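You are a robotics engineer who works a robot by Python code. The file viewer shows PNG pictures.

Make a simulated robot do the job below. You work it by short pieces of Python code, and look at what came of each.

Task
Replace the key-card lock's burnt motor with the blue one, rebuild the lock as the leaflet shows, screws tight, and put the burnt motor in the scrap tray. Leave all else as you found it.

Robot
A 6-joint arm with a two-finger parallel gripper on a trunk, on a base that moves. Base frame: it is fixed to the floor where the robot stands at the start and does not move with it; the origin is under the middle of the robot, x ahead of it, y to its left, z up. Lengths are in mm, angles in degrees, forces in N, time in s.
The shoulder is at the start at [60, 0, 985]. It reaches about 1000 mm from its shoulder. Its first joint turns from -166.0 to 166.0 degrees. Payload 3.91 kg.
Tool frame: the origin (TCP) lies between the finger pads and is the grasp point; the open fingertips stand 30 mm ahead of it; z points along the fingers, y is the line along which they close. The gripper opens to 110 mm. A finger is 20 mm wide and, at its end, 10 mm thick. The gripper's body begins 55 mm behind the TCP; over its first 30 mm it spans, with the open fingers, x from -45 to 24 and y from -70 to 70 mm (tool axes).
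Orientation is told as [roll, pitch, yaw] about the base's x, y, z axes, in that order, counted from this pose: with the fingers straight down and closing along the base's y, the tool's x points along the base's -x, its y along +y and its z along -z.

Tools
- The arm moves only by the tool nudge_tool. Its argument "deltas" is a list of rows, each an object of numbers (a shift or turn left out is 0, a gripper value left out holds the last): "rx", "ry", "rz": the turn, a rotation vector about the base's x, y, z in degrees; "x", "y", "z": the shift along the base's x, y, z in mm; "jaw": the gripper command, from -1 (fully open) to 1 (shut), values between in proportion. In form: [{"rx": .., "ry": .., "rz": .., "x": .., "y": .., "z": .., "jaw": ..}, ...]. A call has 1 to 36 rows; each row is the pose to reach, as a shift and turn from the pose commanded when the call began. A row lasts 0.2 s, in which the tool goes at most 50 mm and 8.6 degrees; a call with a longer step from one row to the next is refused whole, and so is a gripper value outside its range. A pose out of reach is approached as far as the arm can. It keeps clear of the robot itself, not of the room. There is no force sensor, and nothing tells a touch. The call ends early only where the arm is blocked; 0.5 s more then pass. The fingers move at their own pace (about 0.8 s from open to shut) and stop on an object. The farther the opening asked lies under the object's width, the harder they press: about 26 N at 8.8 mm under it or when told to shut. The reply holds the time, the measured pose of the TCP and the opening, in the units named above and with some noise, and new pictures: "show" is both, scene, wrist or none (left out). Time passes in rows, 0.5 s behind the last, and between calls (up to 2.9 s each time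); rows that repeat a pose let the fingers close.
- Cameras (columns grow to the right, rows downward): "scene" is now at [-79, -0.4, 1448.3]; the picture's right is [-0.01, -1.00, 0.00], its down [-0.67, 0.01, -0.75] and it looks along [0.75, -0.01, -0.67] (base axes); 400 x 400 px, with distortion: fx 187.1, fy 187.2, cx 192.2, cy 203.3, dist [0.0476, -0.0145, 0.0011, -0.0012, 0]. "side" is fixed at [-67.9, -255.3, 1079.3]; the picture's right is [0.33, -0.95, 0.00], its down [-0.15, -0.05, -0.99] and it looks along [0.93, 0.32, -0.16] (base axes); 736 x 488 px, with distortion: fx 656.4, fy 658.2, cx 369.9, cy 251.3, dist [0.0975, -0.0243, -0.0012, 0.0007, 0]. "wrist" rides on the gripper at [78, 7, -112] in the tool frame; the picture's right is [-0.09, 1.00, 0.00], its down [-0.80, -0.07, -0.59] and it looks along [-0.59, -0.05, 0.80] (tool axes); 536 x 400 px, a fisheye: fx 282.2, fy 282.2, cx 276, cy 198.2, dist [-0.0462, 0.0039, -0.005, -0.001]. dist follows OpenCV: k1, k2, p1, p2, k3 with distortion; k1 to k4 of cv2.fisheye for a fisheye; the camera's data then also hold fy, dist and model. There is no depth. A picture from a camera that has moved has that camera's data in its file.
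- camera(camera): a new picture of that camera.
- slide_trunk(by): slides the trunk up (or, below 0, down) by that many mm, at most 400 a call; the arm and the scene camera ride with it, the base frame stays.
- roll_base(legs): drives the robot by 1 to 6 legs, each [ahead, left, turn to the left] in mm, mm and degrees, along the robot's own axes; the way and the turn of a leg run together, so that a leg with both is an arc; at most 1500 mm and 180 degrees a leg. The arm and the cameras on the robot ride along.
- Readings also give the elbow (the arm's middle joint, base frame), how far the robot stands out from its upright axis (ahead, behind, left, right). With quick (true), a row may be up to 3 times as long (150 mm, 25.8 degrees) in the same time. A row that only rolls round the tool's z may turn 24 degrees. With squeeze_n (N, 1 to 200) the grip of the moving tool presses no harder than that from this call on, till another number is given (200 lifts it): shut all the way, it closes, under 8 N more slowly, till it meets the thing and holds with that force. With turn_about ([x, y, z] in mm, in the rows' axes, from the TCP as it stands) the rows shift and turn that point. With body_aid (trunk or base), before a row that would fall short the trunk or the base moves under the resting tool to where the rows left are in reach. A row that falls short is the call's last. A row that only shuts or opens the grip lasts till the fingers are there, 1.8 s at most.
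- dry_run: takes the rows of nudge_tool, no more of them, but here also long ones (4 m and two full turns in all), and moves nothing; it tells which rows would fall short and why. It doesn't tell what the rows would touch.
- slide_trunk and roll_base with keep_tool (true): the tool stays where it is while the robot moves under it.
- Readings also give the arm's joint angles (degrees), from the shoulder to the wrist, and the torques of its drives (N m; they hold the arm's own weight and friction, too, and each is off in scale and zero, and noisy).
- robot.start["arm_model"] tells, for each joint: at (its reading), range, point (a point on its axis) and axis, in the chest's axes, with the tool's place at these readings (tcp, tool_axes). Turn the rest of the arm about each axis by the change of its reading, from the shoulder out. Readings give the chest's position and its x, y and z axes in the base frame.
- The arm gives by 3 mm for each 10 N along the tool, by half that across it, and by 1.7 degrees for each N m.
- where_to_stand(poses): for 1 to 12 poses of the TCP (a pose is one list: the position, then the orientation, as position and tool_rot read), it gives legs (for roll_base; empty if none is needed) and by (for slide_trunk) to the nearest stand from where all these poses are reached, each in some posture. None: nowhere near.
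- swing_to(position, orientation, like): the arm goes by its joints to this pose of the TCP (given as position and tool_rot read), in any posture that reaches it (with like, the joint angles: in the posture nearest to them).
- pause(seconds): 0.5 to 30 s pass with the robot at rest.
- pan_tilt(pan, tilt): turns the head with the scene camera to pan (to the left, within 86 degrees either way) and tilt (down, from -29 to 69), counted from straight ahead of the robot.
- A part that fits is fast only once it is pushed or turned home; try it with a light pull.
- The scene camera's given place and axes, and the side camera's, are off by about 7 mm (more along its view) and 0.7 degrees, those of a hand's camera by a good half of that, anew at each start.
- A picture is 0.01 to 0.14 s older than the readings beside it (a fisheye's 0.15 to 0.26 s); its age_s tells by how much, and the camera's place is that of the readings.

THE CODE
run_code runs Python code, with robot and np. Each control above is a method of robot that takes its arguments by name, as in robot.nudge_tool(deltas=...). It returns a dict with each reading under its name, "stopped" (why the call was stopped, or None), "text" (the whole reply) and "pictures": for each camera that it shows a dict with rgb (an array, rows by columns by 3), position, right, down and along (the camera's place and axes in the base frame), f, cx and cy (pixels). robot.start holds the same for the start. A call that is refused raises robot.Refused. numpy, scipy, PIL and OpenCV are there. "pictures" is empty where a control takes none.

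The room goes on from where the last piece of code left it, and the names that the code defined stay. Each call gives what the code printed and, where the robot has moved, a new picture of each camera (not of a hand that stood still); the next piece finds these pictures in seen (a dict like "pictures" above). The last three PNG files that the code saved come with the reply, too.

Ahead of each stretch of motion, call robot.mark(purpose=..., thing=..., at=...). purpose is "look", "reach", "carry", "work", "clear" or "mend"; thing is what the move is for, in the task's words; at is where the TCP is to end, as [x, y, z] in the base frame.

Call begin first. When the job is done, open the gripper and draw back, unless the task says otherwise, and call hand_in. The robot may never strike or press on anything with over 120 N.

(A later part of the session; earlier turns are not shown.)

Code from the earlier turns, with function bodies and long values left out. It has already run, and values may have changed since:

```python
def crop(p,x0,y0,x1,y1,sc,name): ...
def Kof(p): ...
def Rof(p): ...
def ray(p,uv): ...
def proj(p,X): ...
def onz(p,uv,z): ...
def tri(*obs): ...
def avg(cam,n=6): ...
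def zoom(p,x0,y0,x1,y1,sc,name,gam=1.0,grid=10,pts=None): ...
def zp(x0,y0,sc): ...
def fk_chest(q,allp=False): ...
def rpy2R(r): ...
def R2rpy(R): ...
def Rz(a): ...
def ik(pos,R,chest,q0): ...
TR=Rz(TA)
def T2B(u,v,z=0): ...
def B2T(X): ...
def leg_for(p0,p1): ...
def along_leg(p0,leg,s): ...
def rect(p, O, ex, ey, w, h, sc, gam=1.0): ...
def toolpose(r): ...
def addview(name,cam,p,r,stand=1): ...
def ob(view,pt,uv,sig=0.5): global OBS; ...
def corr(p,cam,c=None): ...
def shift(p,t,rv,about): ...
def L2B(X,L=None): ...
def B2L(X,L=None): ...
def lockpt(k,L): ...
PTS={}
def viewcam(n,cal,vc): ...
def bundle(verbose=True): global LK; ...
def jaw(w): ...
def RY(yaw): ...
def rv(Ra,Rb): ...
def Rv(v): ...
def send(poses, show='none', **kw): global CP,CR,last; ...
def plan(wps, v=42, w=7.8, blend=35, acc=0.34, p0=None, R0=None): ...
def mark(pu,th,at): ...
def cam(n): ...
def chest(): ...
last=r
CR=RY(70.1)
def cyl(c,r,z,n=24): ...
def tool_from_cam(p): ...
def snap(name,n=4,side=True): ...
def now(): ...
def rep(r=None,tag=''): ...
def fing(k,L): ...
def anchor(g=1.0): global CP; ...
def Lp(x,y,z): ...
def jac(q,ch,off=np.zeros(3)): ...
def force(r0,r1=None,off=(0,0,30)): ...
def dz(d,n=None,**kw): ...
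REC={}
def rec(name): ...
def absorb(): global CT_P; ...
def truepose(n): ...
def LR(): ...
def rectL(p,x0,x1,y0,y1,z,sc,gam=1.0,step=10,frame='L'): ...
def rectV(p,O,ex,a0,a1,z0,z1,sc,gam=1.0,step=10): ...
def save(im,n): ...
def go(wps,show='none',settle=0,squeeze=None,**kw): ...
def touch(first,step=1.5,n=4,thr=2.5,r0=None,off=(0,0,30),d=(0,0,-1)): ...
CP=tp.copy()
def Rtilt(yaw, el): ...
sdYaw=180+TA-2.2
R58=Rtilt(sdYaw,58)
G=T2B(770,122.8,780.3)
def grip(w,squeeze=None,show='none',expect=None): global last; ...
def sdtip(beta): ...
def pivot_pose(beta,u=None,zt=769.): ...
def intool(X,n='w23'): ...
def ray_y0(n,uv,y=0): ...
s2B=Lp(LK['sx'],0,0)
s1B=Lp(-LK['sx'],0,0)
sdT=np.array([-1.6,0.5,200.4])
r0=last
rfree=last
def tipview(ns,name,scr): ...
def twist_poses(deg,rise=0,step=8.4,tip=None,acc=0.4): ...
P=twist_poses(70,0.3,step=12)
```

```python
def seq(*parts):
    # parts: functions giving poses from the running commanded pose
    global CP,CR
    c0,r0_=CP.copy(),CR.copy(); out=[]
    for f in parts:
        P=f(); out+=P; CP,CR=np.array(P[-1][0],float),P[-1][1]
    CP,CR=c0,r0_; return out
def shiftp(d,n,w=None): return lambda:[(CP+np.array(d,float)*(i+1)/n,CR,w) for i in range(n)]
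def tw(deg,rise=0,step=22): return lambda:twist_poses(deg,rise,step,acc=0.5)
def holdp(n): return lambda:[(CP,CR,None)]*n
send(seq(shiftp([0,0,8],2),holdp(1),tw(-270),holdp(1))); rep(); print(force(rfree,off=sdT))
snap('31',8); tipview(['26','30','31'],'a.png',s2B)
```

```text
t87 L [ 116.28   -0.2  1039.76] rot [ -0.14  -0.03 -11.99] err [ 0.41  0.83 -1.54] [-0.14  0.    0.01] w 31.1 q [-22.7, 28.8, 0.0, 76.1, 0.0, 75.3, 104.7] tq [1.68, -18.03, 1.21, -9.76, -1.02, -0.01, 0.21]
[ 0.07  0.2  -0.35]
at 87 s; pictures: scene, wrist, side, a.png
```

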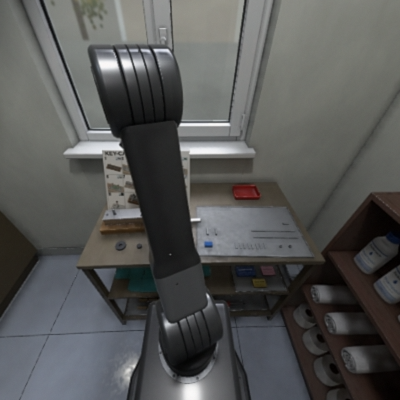

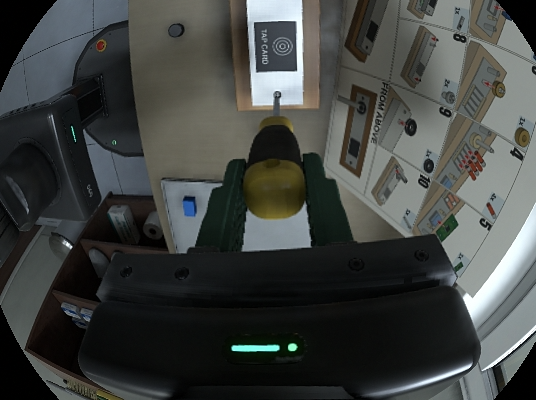

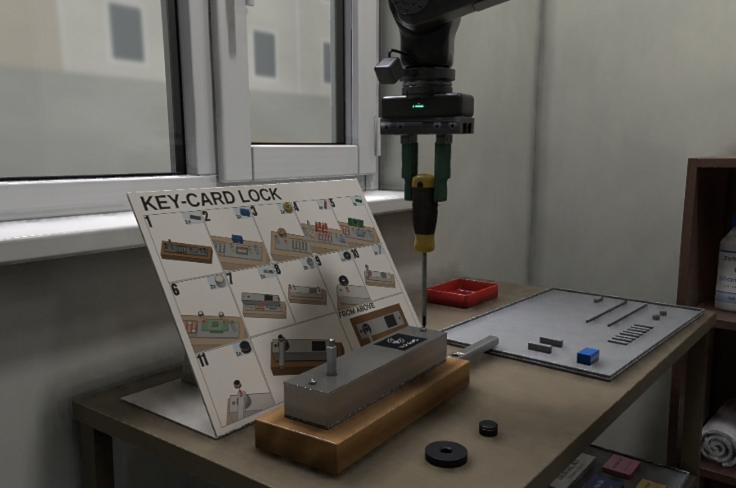

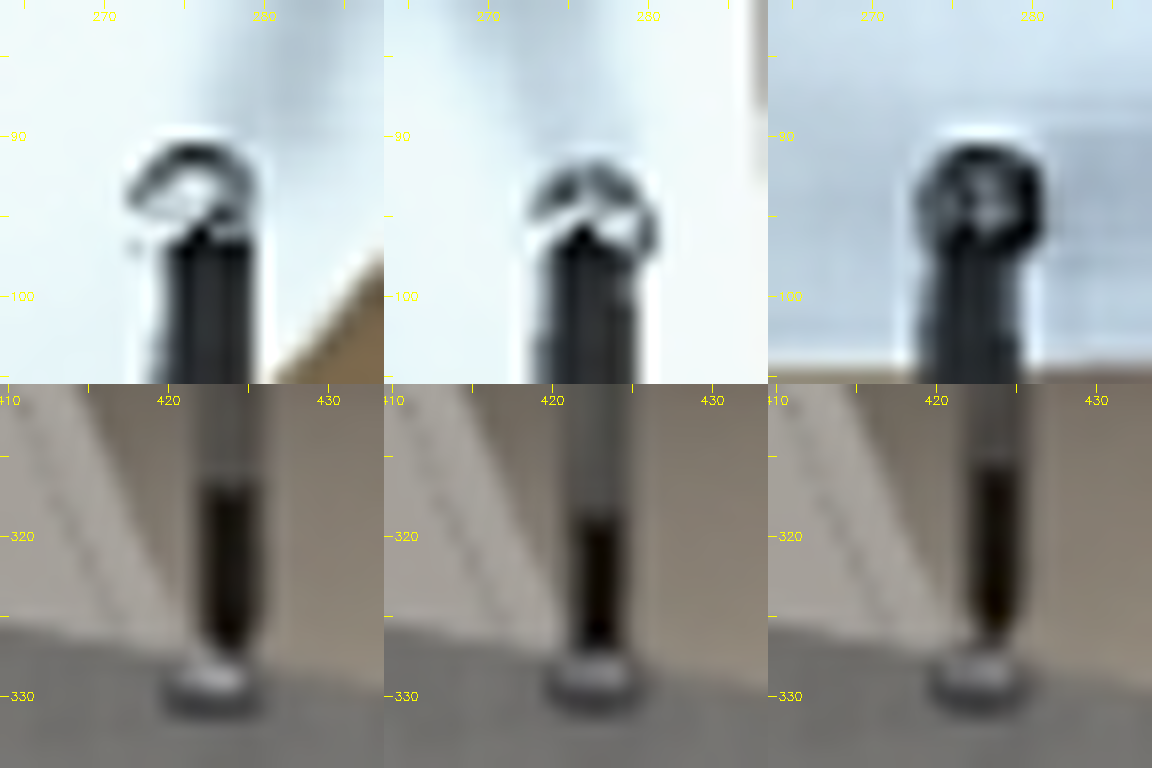

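```python
def band(p,scr):
    # height of the grey/black edge on the shaft and its column, from the side picture
    g=p['rgb'].astype(float).mean(2); u,v=proj(p,scr+[0,0,850]); u0,v0=int(round(u)),int(round(v))
    W=g[v0-12:v0+12,u0-4:u0+5]; D=W[:-2]-W[2:]; Ds=D[:,:-2]+D[:,1:-1]+D[:,2:]
    i,j=np.unravel_index(np.argmax(Ds),Ds.shape); j+=1
    pr=W[:,j-1:j+2].mean(1); hi=pr[max(i-3,0):max(i-1,1)].mean(); lo=pr[i+3:i+6].mean(); a0=max(i-1,0)
    edge=v0-12+a0-0.5+np.clip((pr[a0:i+3]-lo)/(hi-lo),-0.2,1.2).sum()
    row=W[i+3:i+6].mean(0); bg=np.linspace(row[0],row[-1],len(row)); wt=np.clip(bg-row,0,None); col=u0-4+(wt*np.arange(len(row))).sum()/wt.sum()
    zs=np.arange(835,870,0.05); uv=proj(p,scr+np.c_[0*zs,0*zs,zs]); k=np.argmin(abs(uv[:,1]-edge))
    return round(zs[k],2),round(col-uv[k,0],2)
for n in['26','27','28','29','30','31']: print(n,band(cam('s'+n),s2B))
send(seq(shiftp([0,0,-8],3),holdp(1),tw(270,0.4,20))); rep(); print(force(rfree,off=sdT))
snap('32',6); print(band(cam('s32'),s2B)); tipview(['28','30','32'],'a.png',s2B)
```

```text
26 (np.float64(836.55), np.float64(0.75))
27 (np.float64(836.5), np.float64(0.85))
28 (np.float64(836.6), np.float64(0.97))
29 (np.float64(836.5), np.float64(1.2))
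30 (np.float64(836.45), np.float64(0.34))
31 (np.float64(836.75), np.float64(0.21))
 t91 L [ 117.3     1.37 1035.12] rot [  -0.15    0.3  -102.24] err [0.3  0.26 1.42] [ 0.32  0.09 -0.24] w 31.1 q [-22.4, 29.1, 0.0, 76.3, 0.2, 74.3, -165.3] tq [1.62, -13.5, 1.07, -6.17, -0.72, -0.03, 0.23]
[-0.48  0.27  9.1 ]
(np.float64(836.6), np.float64(0.22))
at 91 s; pictures: scene, wrist, side, a.png
```

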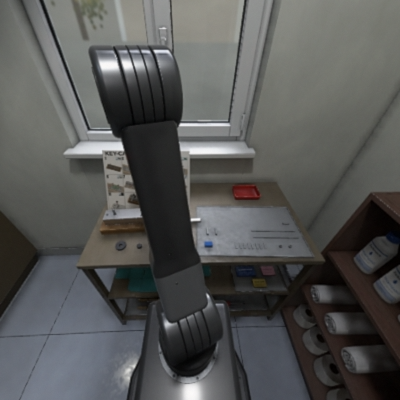

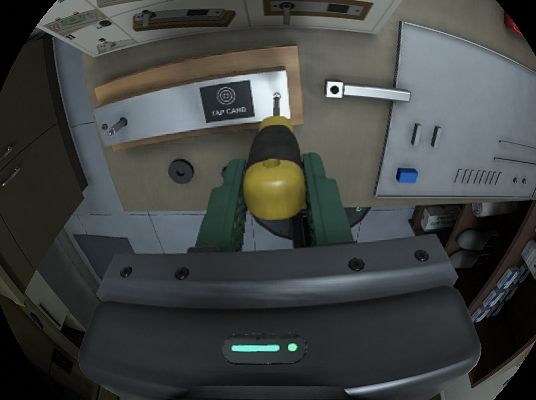

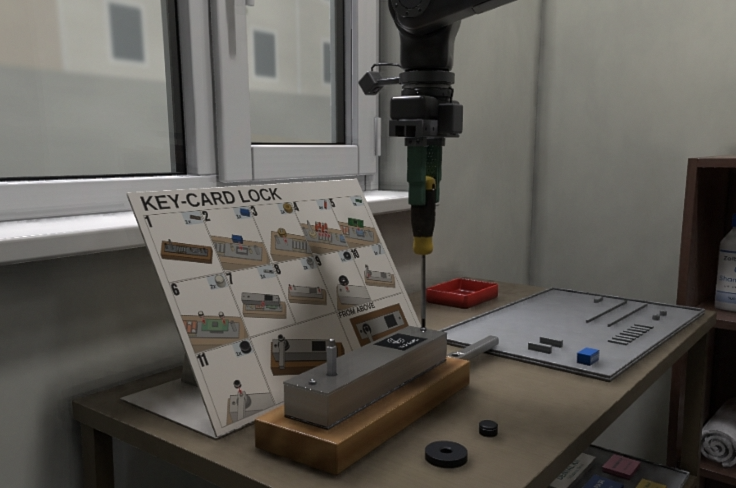

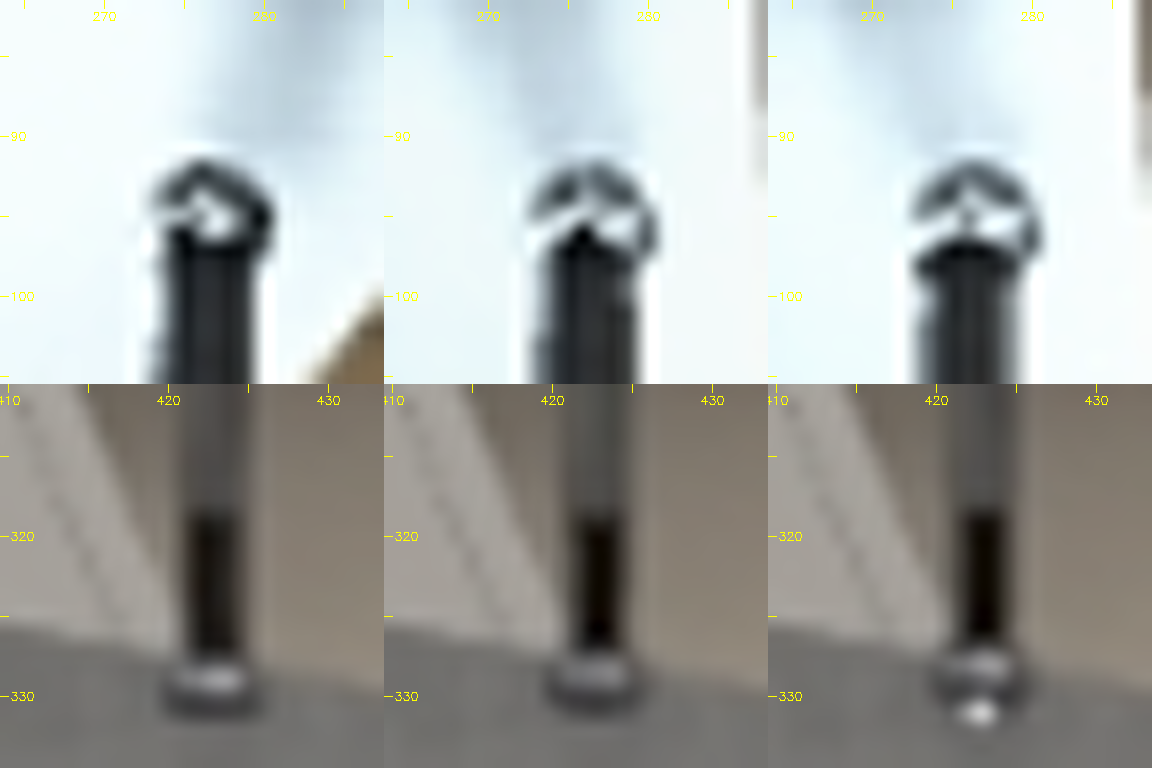

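```python
def band(p,scr,zlo=843,zhi=864):
    g=p['rgb'].astype(float).mean(2); (u,va),(_,vb)=proj(p,[scr+[0,0,zhi],scr+[0,0,zlo]]); u0=int(round(u)); va=int(va)-4; vb=int(vb)+1
    W=g[va:vb+7,u0-4:u0+5]; D=W[:-2]-W[2:]; Ds=(D[:,:-2]+D[:,1:-1]+D[:,2:])/(W[2:,1:-1]+15); Ds[:3]=-9; Ds[vb-va:]=-9
    i,j=np.unravel_index(np.argmax(Ds),Ds.shape); j+=1
    pr=W[:,j-1:j+2].mean(1); hi=pr[i-3:i-1].mean(); lo=pr[i+3:i+6].mean(); a0=i-1
    edge=va+a0-0.5+np.clip((pr[a0:i+3]-lo)/(hi-lo),-0.2,1.2).sum()
    row=W[i+3:i+6].mean(0); bg=np.linspace(row[0],row[-1],len(row)); wt=np.clip(bg-row,0,None)**2; col=u0-4+(wt*np.arange(len(row))).sum()/wt.sum()
    zs=np.arange(835,880,0.05); uv=proj(p,scr+np.c_[0*zs,0*zs,zs]); k=np.argmin(abs(uv[:,1]-edge))
    return float(round(zs[k],2)),float(round(col-uv[k,0],2))
for n in['26','27','28','29','30','31','32']: print(n,band(cam('s'+n),s2B))
NV=33
def cycle(scr,sgn=1,rise=0.5,look=True):
    global NV
    out=[]
    a=seq(shiftp([0,0,8],2),holdp(1),tw(-270*sgn))
    if look:
        send(a); snap(str(NV),5); print(' up  ',NV,band(cam('s%d'%NV),scr)); out.append(str(NV)); NV+=1
        send(seq(shiftp([0,0,-8],3),holdp(1),tw(270*sgn,rise,20)))
    else: send(seq(shiftp([0,0,8],2),holdp(1),tw(-270*sgn),shiftp([0,0,-8],3),holdp(1),tw(270*sgn,rise,22)))
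    snap(str(NV),5); b=band(cam('s%d'%NV),scr); print(' down',NV,b,'F',force(rfree,off=sdT),'tq7',last['joint torques'][6]); out.append(str(NV)); NV+=1
    return out,b
ns=[]
for i in range(2): o,b=cycle(s2B); ns+=o
tipview(ns,'a.png',s2B)
```

```text
26 (851.8, 1.05)
27 (852.4, 1.03)
28 (849.6, -0.12)
29 (849.0, 0.14)
30 (849.5, 0.05)
31 (853.6, 0.94)
32 (849.9, 0.06)
 up   33 (853.55, 0.93)
 down 34 (850.45, 0.13) F [0.4  1.08 9.55] tq7 0.26
 up   35 (854.4, 0.19)
 down 36 (850.95, 0.11) F [-0.07  0.28  9.44] tq7 0.18
at 107 s; pictures: scene, wrist, side, a.png
```

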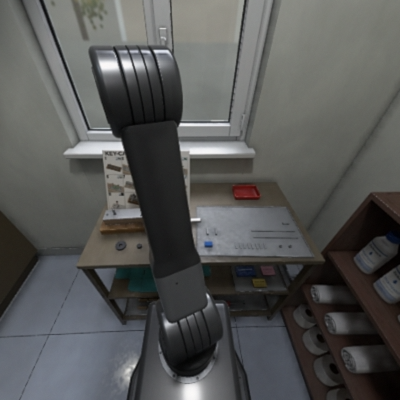

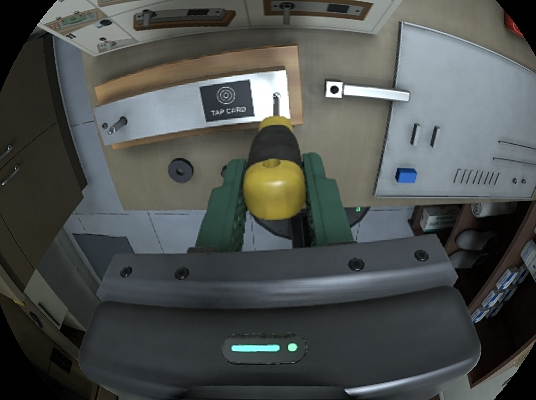

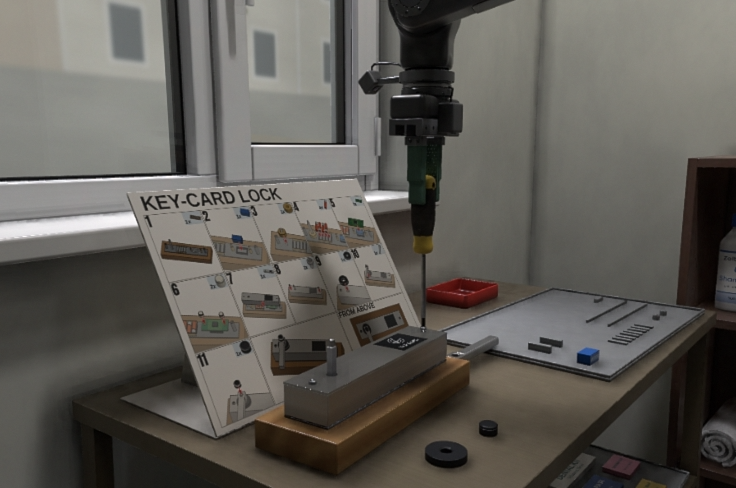

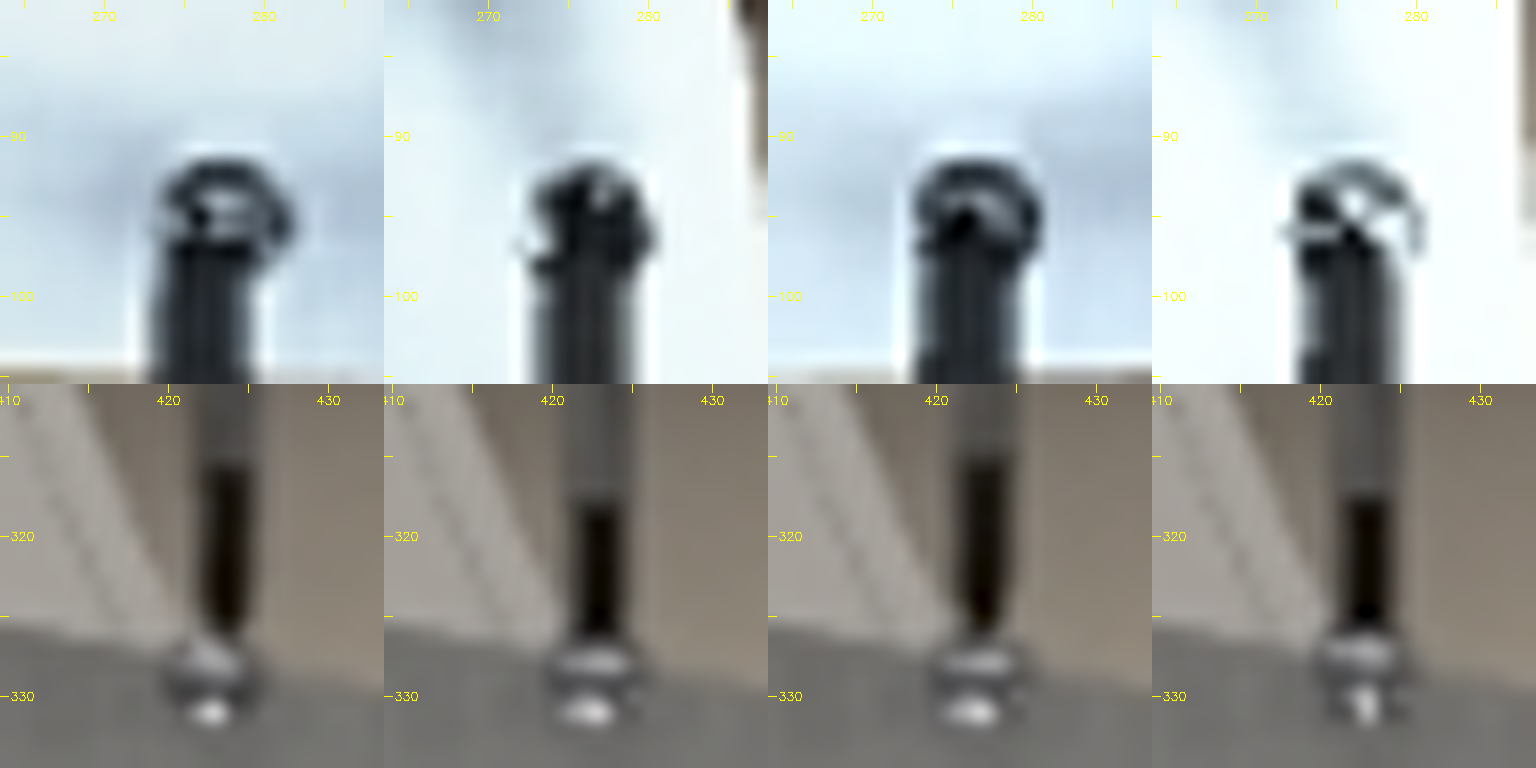

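```python
ns=[]; prev=850.95
for i in range(3):
    o,b=cycle(s2B,rise=0.65); ns+=o
    if b[0]-prev<0.25 or abs(b[1])>0.7: break
    prev=b[0]
tipview(ns[-4:],'a.png',s2B)
```

```text
up   37 (854.65, 0.88)
 down 38 (851.8, 0.15) F [0.23 0.01 8.59] tq7 0.13
 up   39 (855.25, 0.6)
 down 40 (852.0, 0.44) F [0.1  0.89 8.43] tq7 0.09
at 123 s; pictures: scene, wrist, side, a.png
```

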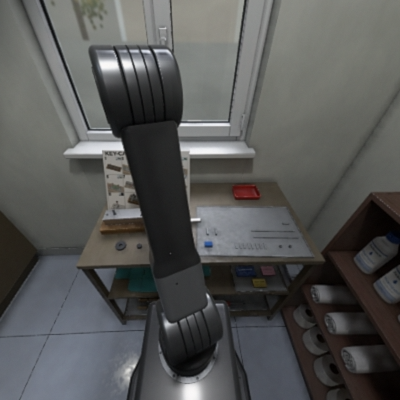

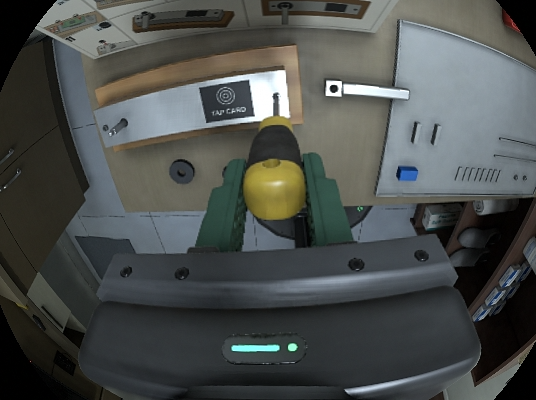

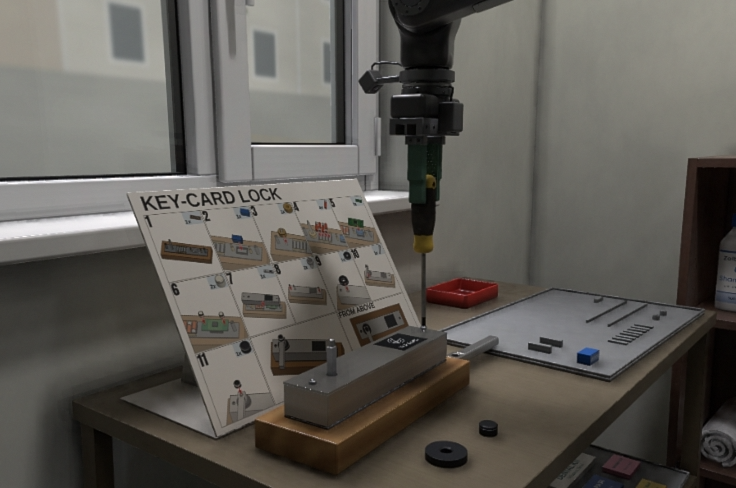

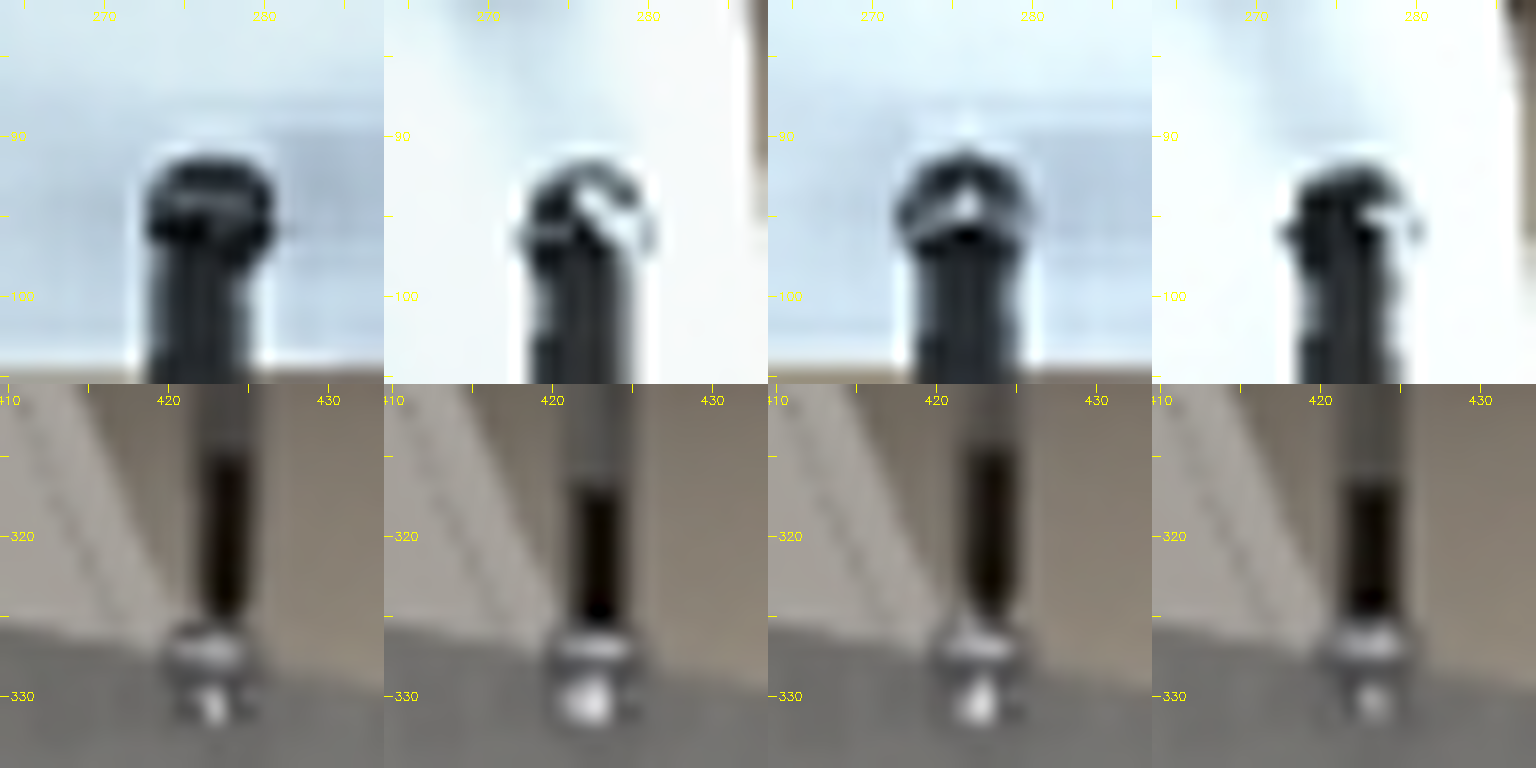

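```python
send(seq(shiftp([0,0,9.5],3),holdp(1))); rep()
snap('41',8); print(band(cam('s41'),s2B)); tipview(['39','40','41'],'a.png',s2B)
```

```text
t124 L [ 117.24    1.3  1042.81] rot [   0.01   -0.3  -102.14] err [ 0.21  0.21 -2.69] [-0.3   0.05 -0.14] w 31.1 q [-22.5, 28.8, 0.0, 75.3, 0.2, 76.1, -165.4] tq [2.4, -18.6, 1.3, -9.24, -0.94, -0.1, 0.17]
(856.9, 1.15)
at 124 s; pictures: scene, wrist, side, a.png
```

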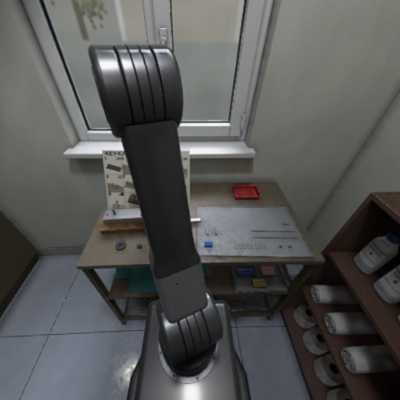

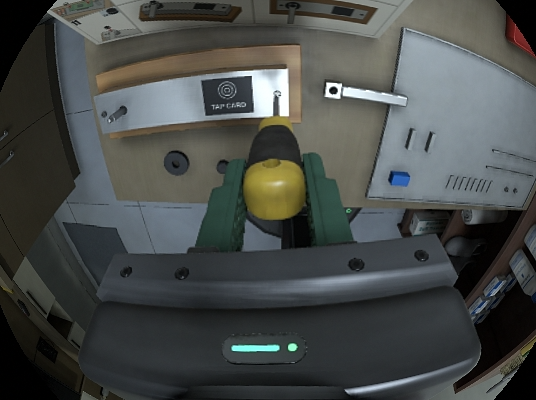

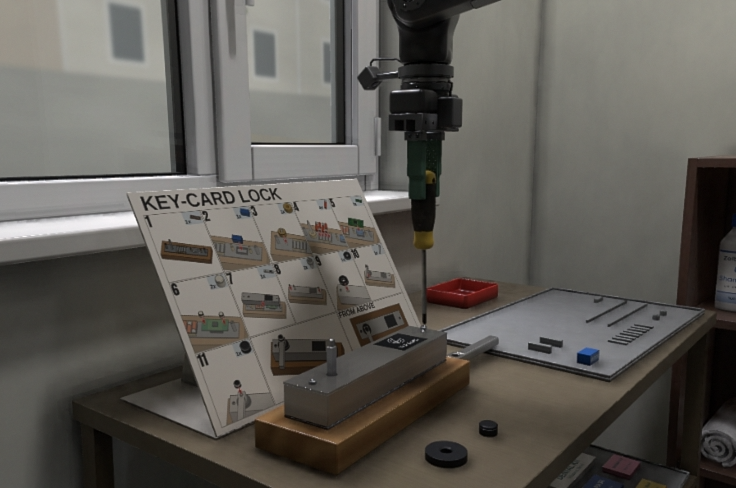

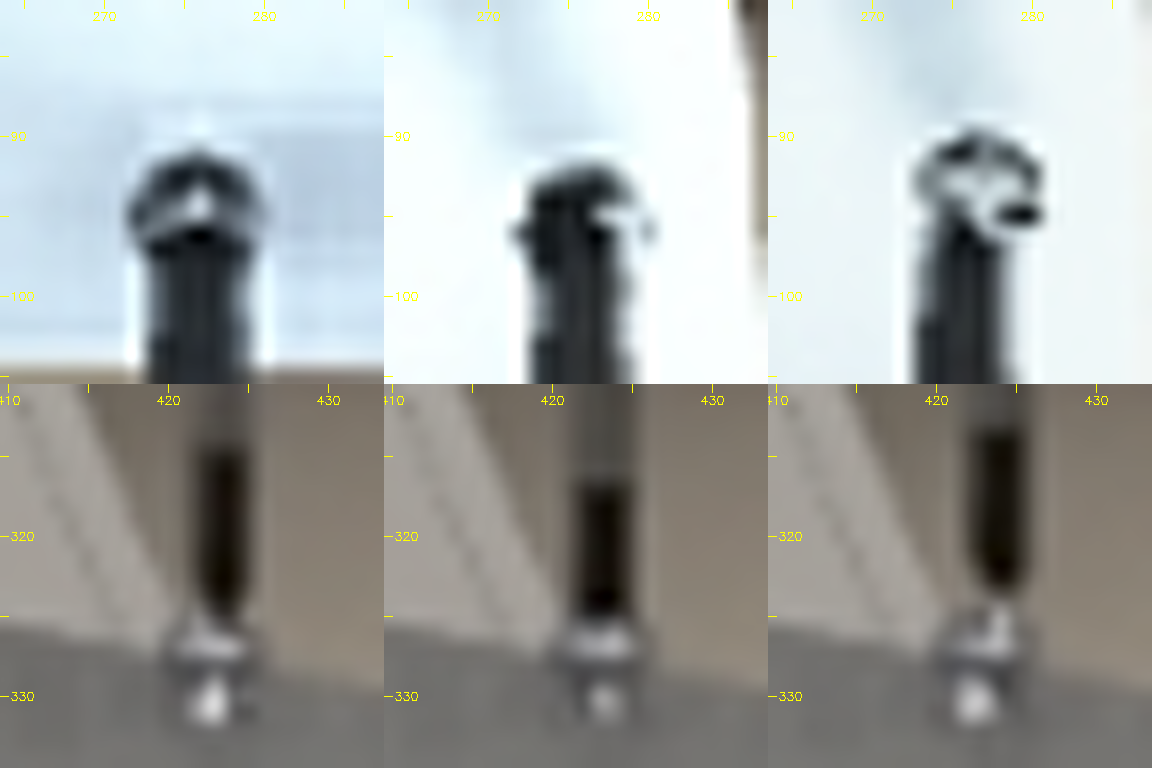

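```python
sr=np.array(cam('s41')['right']); sr[2]=0
send(seq(lambda:[(p-sr*0.6*min(1,(i+1)/6),R,w) for i,(p,R,w) in enumerate(twist_poses(-270,0,22,acc=.5))],shiftp([0,0,-9.2],3),holdp(1),tw(270,0.5,20))); rep(); print(force(rfree,off=sdT))
snap('42',10); print(band(cam('s42'),s2B)); tipview(['36','38','40','42'],'a.png',s2B)
```

```text
t131 L [ 116.8     1.73 1036.98] rot [   0.31    0.14 -102.17] err [0.1  0.16 0.18] [ 0.07 -0.33 -0.17] w 31.1 q [-22.6, 29.1, 0.0, 76.0, -0.2, 74.7, -165.0] tq [1.64, -14.69, 0.99, -6.58, -0.48, -0.27, 0.2]
[ 0.19 -0.1   7.43]
(852.05, -0.05)
at 131 s; pictures: scene, wrist, side, a.png
```

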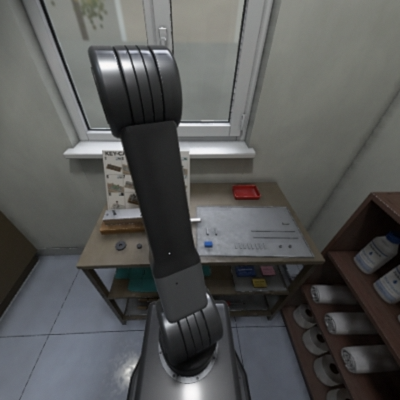

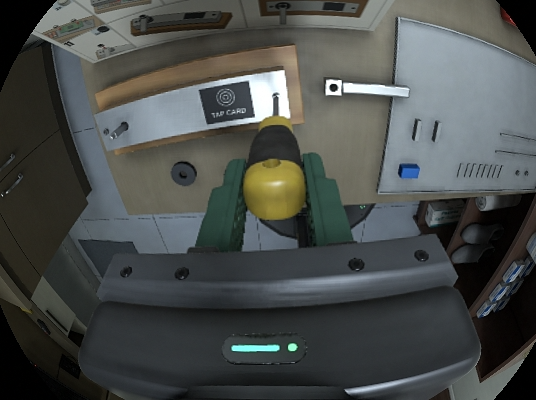

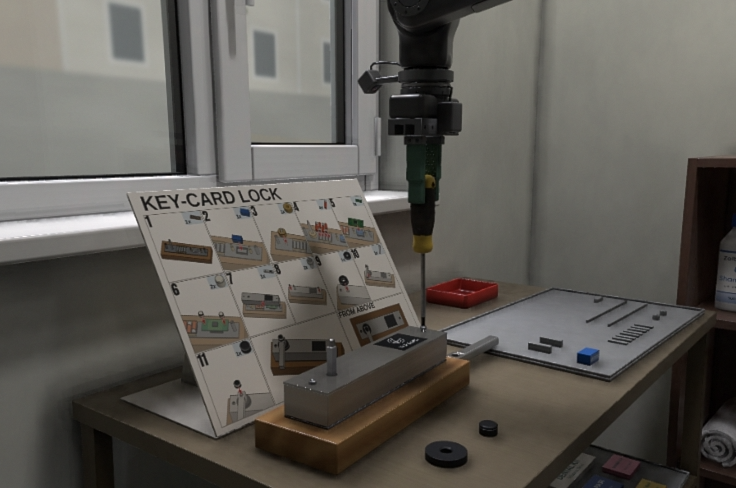

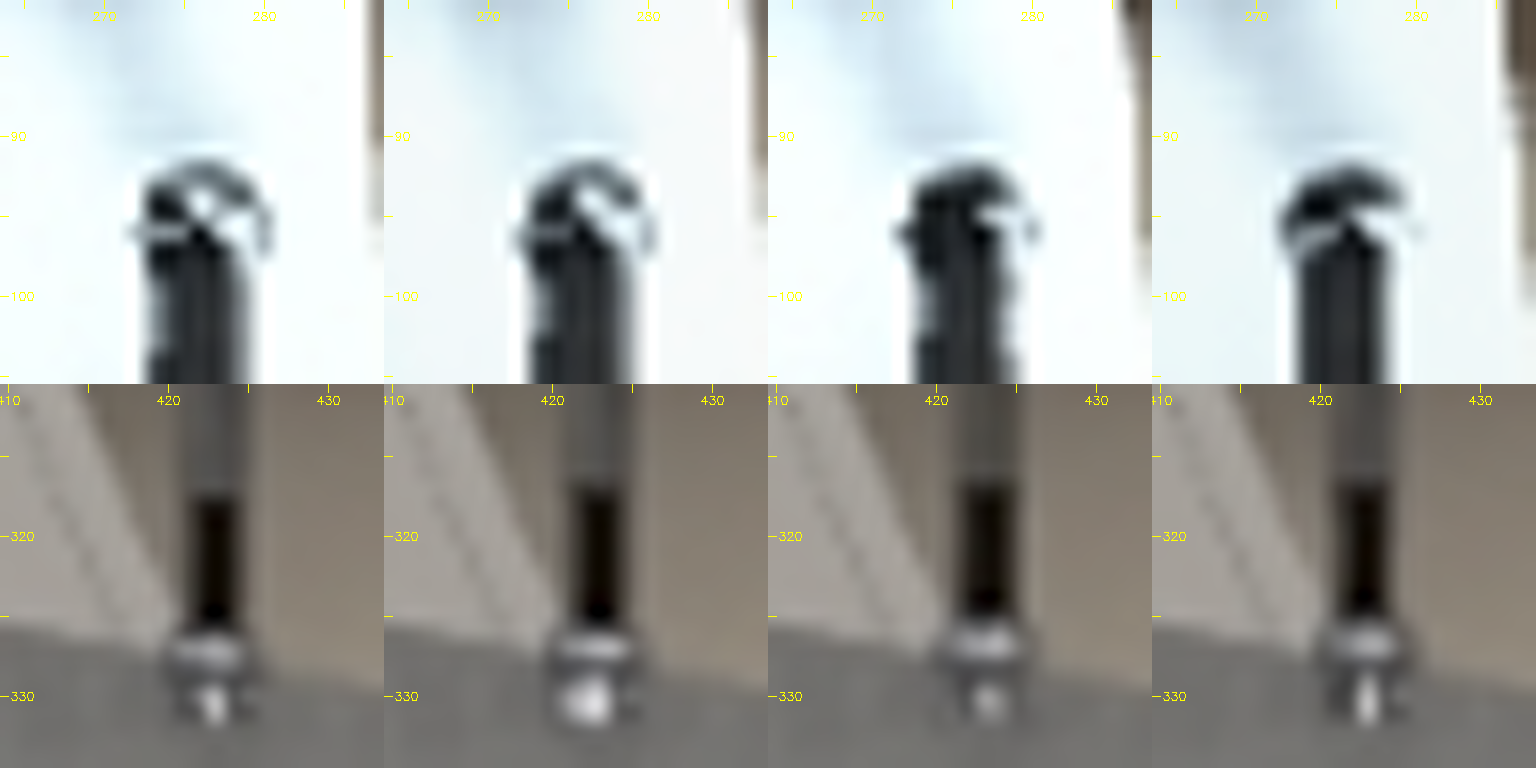

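```python
REC['s2_engaged_out']=dict(CP=CP.copy(),CR=CR.copy(),tipcmd=CP+CR@sdT)
print('tip cmd at s2',B2L(CP+CR@sdT))
sdT=np.array([-1.6,0.0,200.4])
Y1=-45.; R1=RY(Y1); off2=B2L(CP+CR@sdT)-[118,0,0]; print(off2)
tip1=Lp(-118,0,837+3+3.5); tgt=tip1-R1@sdT
print(ik(tgt,R1,chest(),[-44,35,0,60,0,80,150]))
mark('carry','screwdriver',tgt)
# rows: rise, cross while unwinding, sink
P=plan([(CP+[0,0,25],CR,None,12),(CP+[0,0,62],RY(235)),(Lp(40,0,1100),RY(150)),(Lp(-50,0,1100),RY(60)),(np.r_[tgt[:2],1092],RY(-30)),(tgt,R1,None,14)],blend=20,w=8.3)
print(len(P)); send(P+[P[-1]]*2); rep(); rfree=last
snap('43',8); print(band(cam('s43'),s1B,846,868)); tipview(['43'],'a.png',s1B)
```

```text
tip cmd at s2 [117.34  -0.02 836.4 ]
[ -1.16  -0.05 836.4 ]
(array([-44.57,  40.48,   0.  ,  56.97,  -0.  ,  82.58, 159.66]), np.float64(1.9502952295003036e-13))
43
 t141 L [-119.19    0.11 1040.62] rot [  0.14  -0.03 -44.88] err [ 0.01 -0.71 -3.28] [ 0.08 -0.12  0.12] w 31.1 q [-44.4, 40.2, 0.0, 57.5, 0.0, 82.2, 159.4] tq [1.69, -22.8, 0.71, -10.09, -1.0, 0.03, 0.19]
(855.65, 0.28)
at 141 s; pictures: scene, wrist, side, a.png
```

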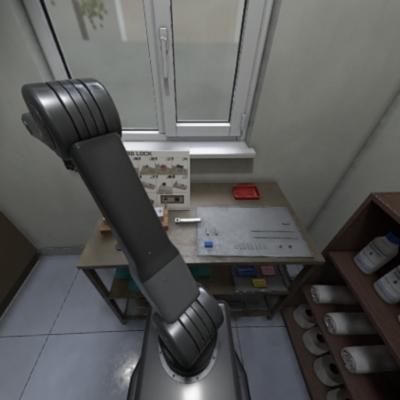

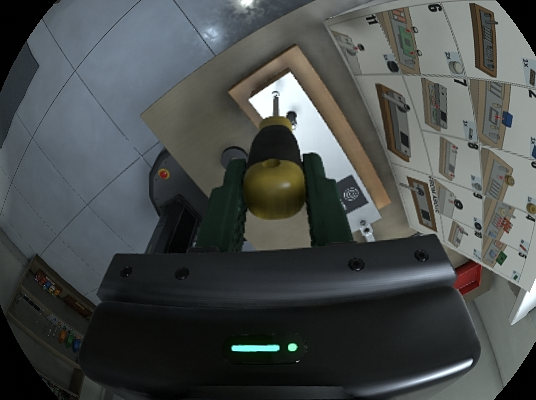

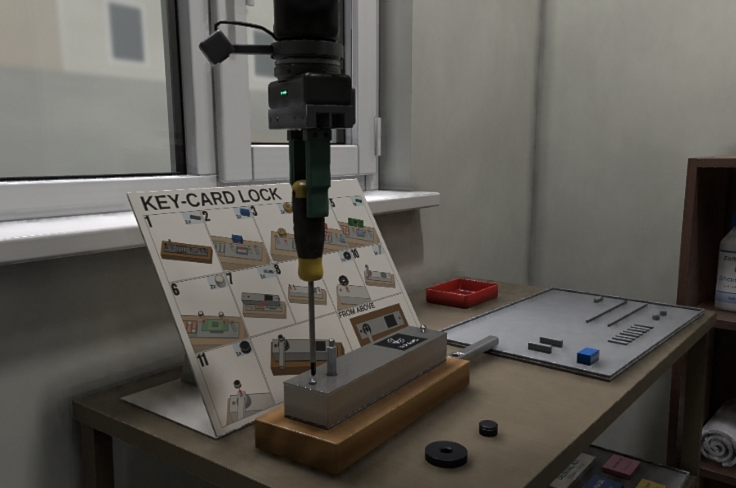

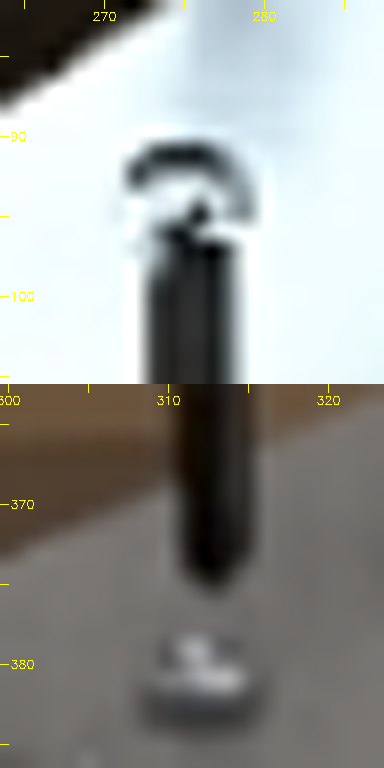

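```python
mark('work','cover screw',CP-[0,0,10])
d=LR()@[-1.0,0.2,0]
send(seq(shiftp(d+[0,0,-3],2),shiftp([0,0,-6.8],3),holdp(1))); rep(); F=force(rfree,off=sdT)
snap('44',6); b=band(cam('s44'),s1B,844,868); print(F,b)
if F[2]>4 and b[0]<851 and abs(b[1])<1.0:
    send(seq(tw(70,0,12),tw(255,-0.3,20))); rep(); snap('45',6); print(force(rfree,off=sdT),band(cam('s45'),s1B,844,868))
    tipview(['43','44','45'],'a.png',s1B)
else: tipview(['43','44'],'a.png',s1B)
```

```text
t142 L [-119.71    0.52 1035.66] rot [  0.13  -0.13 -44.89] err [ 0.53 -0.64  1.56] [ 0.   -0.18  0.11] w 31.1 q [-44.5, 40.7, 0.0, 57.7, -0.1, 81.6, 159.5] tq [1.64, -19.45, 1.02, -7.59, -0.53, -0.17, 0.18]
[ 0.23 -0.19  6.24] (849.55, -0.58)
 t146 L [-119.7     0.86 1036.36] rot [  0.46   0.06 -80.  ] err [-0.22 -0.75  2.56] [ 0.14 -0.44 -0.  ] w 31.0 q [-44.5, 40.7, 0.0, 57.8, -0.3, 81.4, -165.2] tq [1.53, -18.99, 1.03, -7.02, -0.51, -0.44, 0.24]
[ 0.38 -0.7   7.5 ] (849.2, -0.37)
at 147 s; pictures: scene, wrist, side, a.png
```

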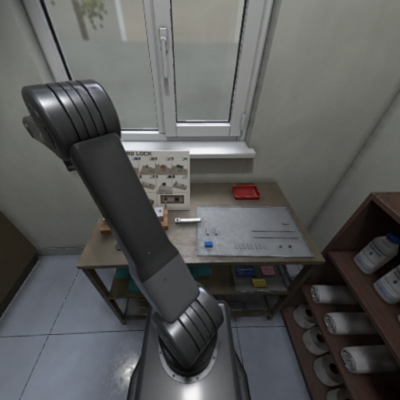

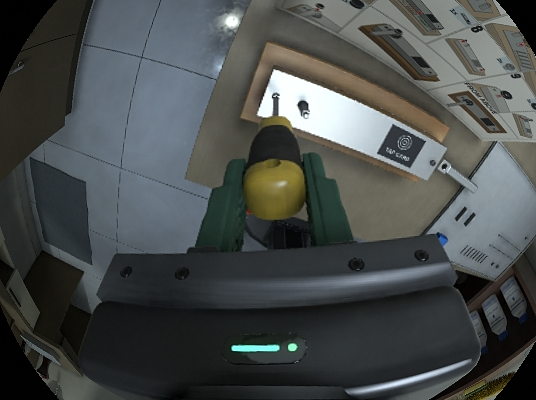

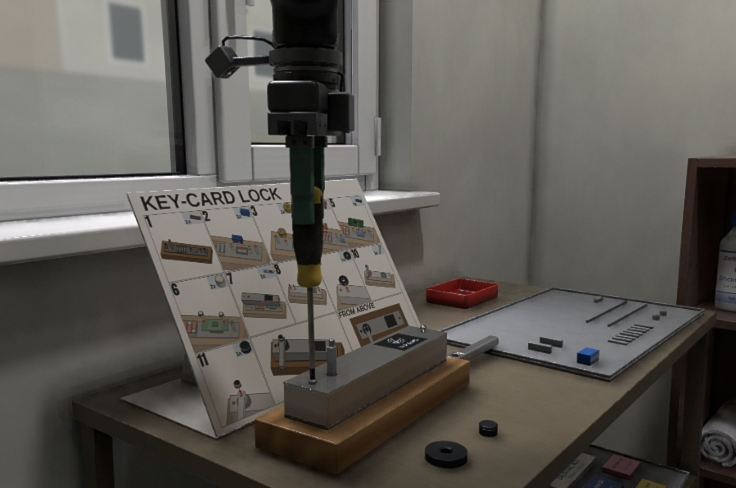

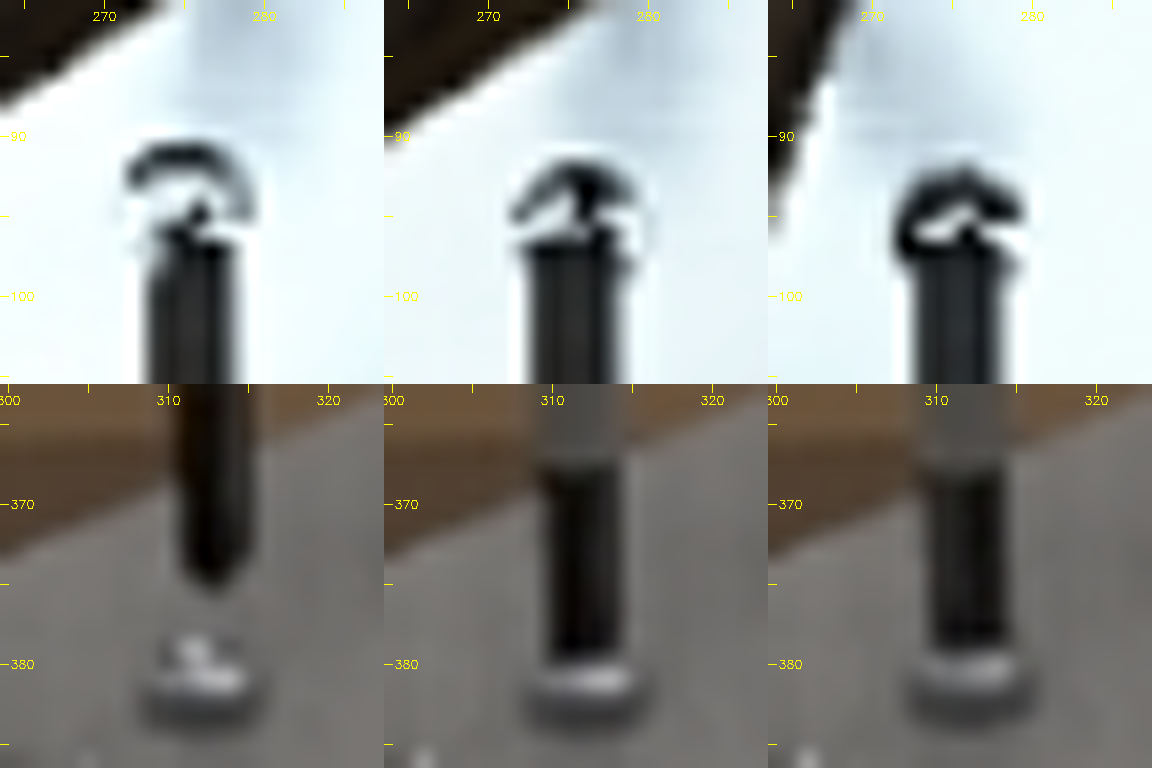

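```python
NV=46
def cycle(scr,sgn=1,rise=0.55,lift=8.7,zr=(844,868)):
    global NV
    send(seq(shiftp([0,0,lift],2),holdp(1),tw(-270*sgn,0,23.5),shiftp([0,0,-lift],3),holdp(1),tw(270*sgn,rise,22)))
    n=str(NV); snap(n,6); b=band(cam('s'+n),scr,*zr); F=force(rfree,off=sdT); print(' down',n,b,'F',F,'tq7',last['joint torques'][6],'w',last['width']); NV+=1
    return n,b,F
ns=[]; prev=849.2
for i in range(5):
    n,b,F=cycle(s1B); ns.append(n)
    if b[0]-prev<0.1 or abs(b[1]+0.4)>0.8 or F[2]>14 or F[2]<3: break
    prev=b[0]
tipview(ns[-4:],'a.png',s1B)
```

```text
down 46 (849.9, -0.34) F [ 0.94 -0.64  6.64] tq7 0.15 w 31.0
 down 47 (850.5, -0.25) F [ 0.95 -0.71  8.91] tq7 0.23 w 31.0
 down 48 (850.8, -0.29) F [ 0.75 -0.75  8.42] tq7 0.14 w 31.0
 down 49 (851.7, -0.12) F [ 0.89 -0.25  9.2 ] tq7 0.11 w 31.0
 down 50 (851.7, -0.44) F [0.64 0.05 8.28] tq7 0.14 w 31.0
at 183 s; pictures: scene, wrist, side, a.png
```

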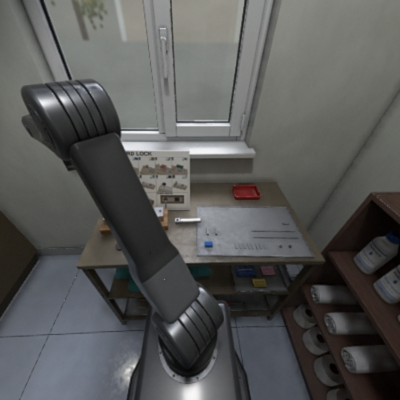

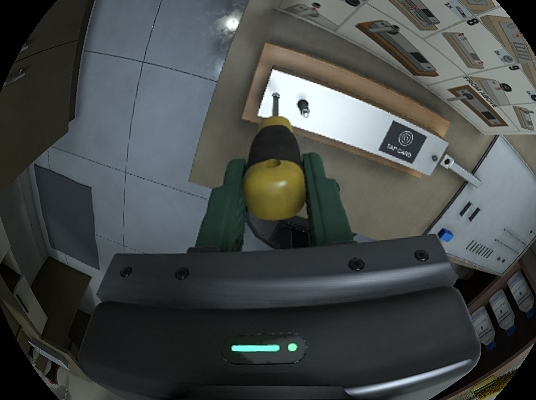

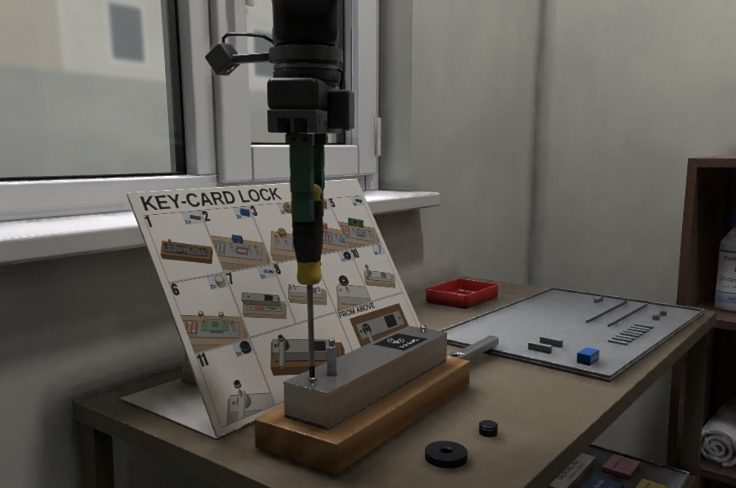

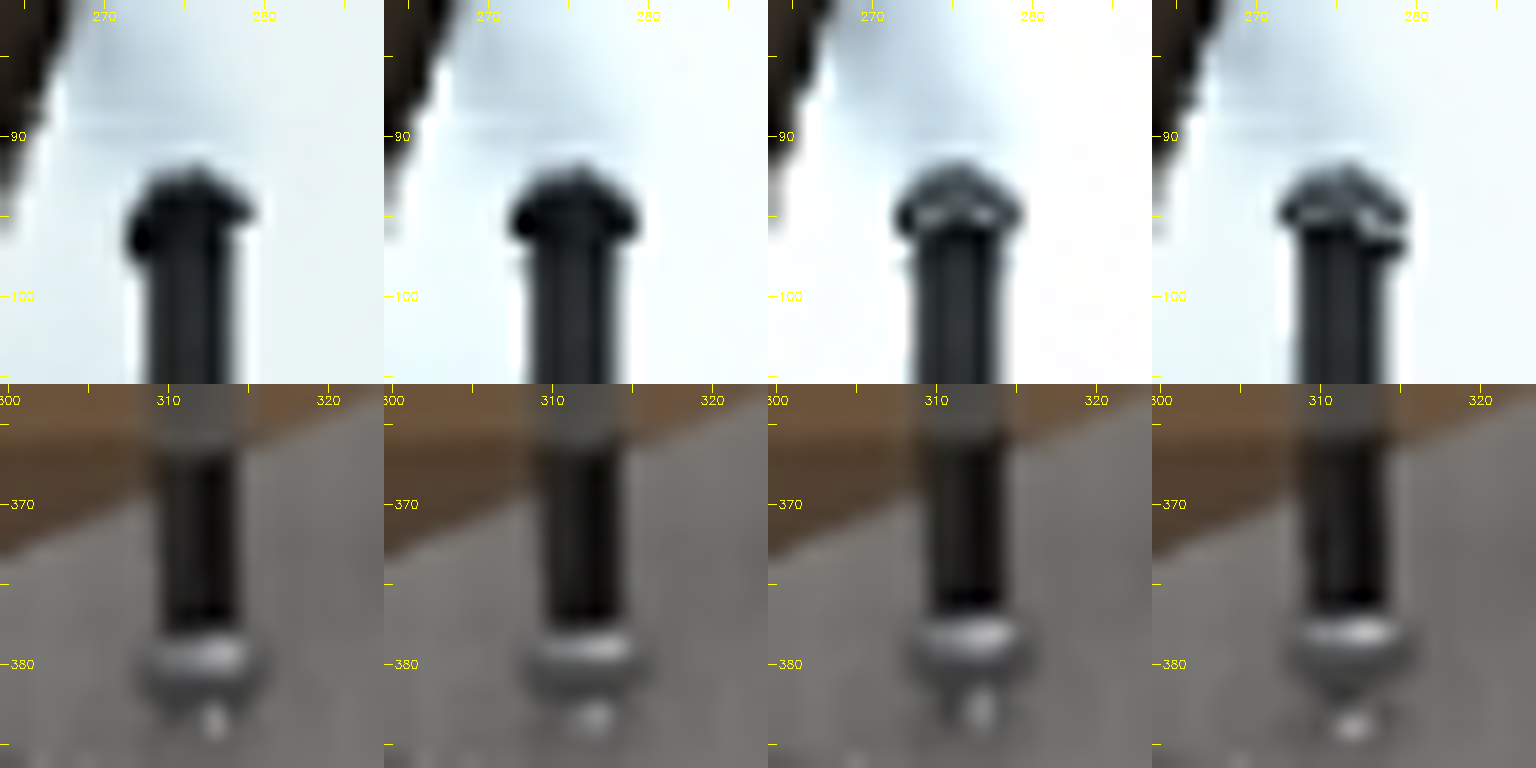

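```python
REC['s1_engaged_out']=dict(CP=CP.copy(),CR=CR.copy(),tipcmd=CP+CR@sdT); print(B2L(CP+CR@sdT))
sN=cam('s50')
zoom(sN,570,285,710,345,9,'b.png',0.8,pts=proj(sN,[PTS[k]+TR@[-16.1,-1.5,0] for k in['sockA','sockB','ribL','ribR','ribR2','mat10']]))
MS=TR@np.array([-16.1,-1.5,0])
G2=G+MS; hdir=np.array([np.cos(np.radians(sdYaw+180)),np.sin(np.radians(sdYaw+180)),0])
tipE=G2+hdir*175; tipE[2]=765
tipS=tipE+hdir*12+[0,0,12]; PS=tipS-R58@sdT
print(B2T(PS),ik(PS,R58,chest(),[25,40,0,80,-50,50,-70]))
mark('carry','screwdriver',PS)
go([(CP+[0,0,25],CR,None,12),(CP+[0,0,65],RY(265)),(T2B(420,150,1100),RY(205)),(PS+[0,0,45],Rtilt(sdYaw,64)),(PS,R58,None,20)],blend=40,settle=2)
snap('51')
p,R=now()
zoom(cam('w51'),190,20,370,200,6,'a.png',0.8,pts=proj(cam('w51'),[p+R@sdT,tipE]+[PTS[k]+MS for k in['sockA','sockB','ribL','ribR','ribR2']]))
```

```text
[-119.      0.2   836.15]
[836.   118.15 947.8 ] (array([ 29.85,  37.23,   0.  ,  92.76, -43.67,  42.46, -87.33]), np.float64(1.2226469493855558e-13))
 t189 L [ 635.56 -126.67  945.67] rot [  0.02  31.75 158.68] err [ 0.27  0.85 -2.12] [0.07 0.24 0.07] w 31.0 q [29.8, 37.3, 0.0, 92.9, -43.7, 42.2, -87.3] tq [1.69, -20.06, 1.16, -7.41, -1.0, 0.05, 0.21]
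at 189 s; pictures: scene, wrist, side, b.png, a.png
```

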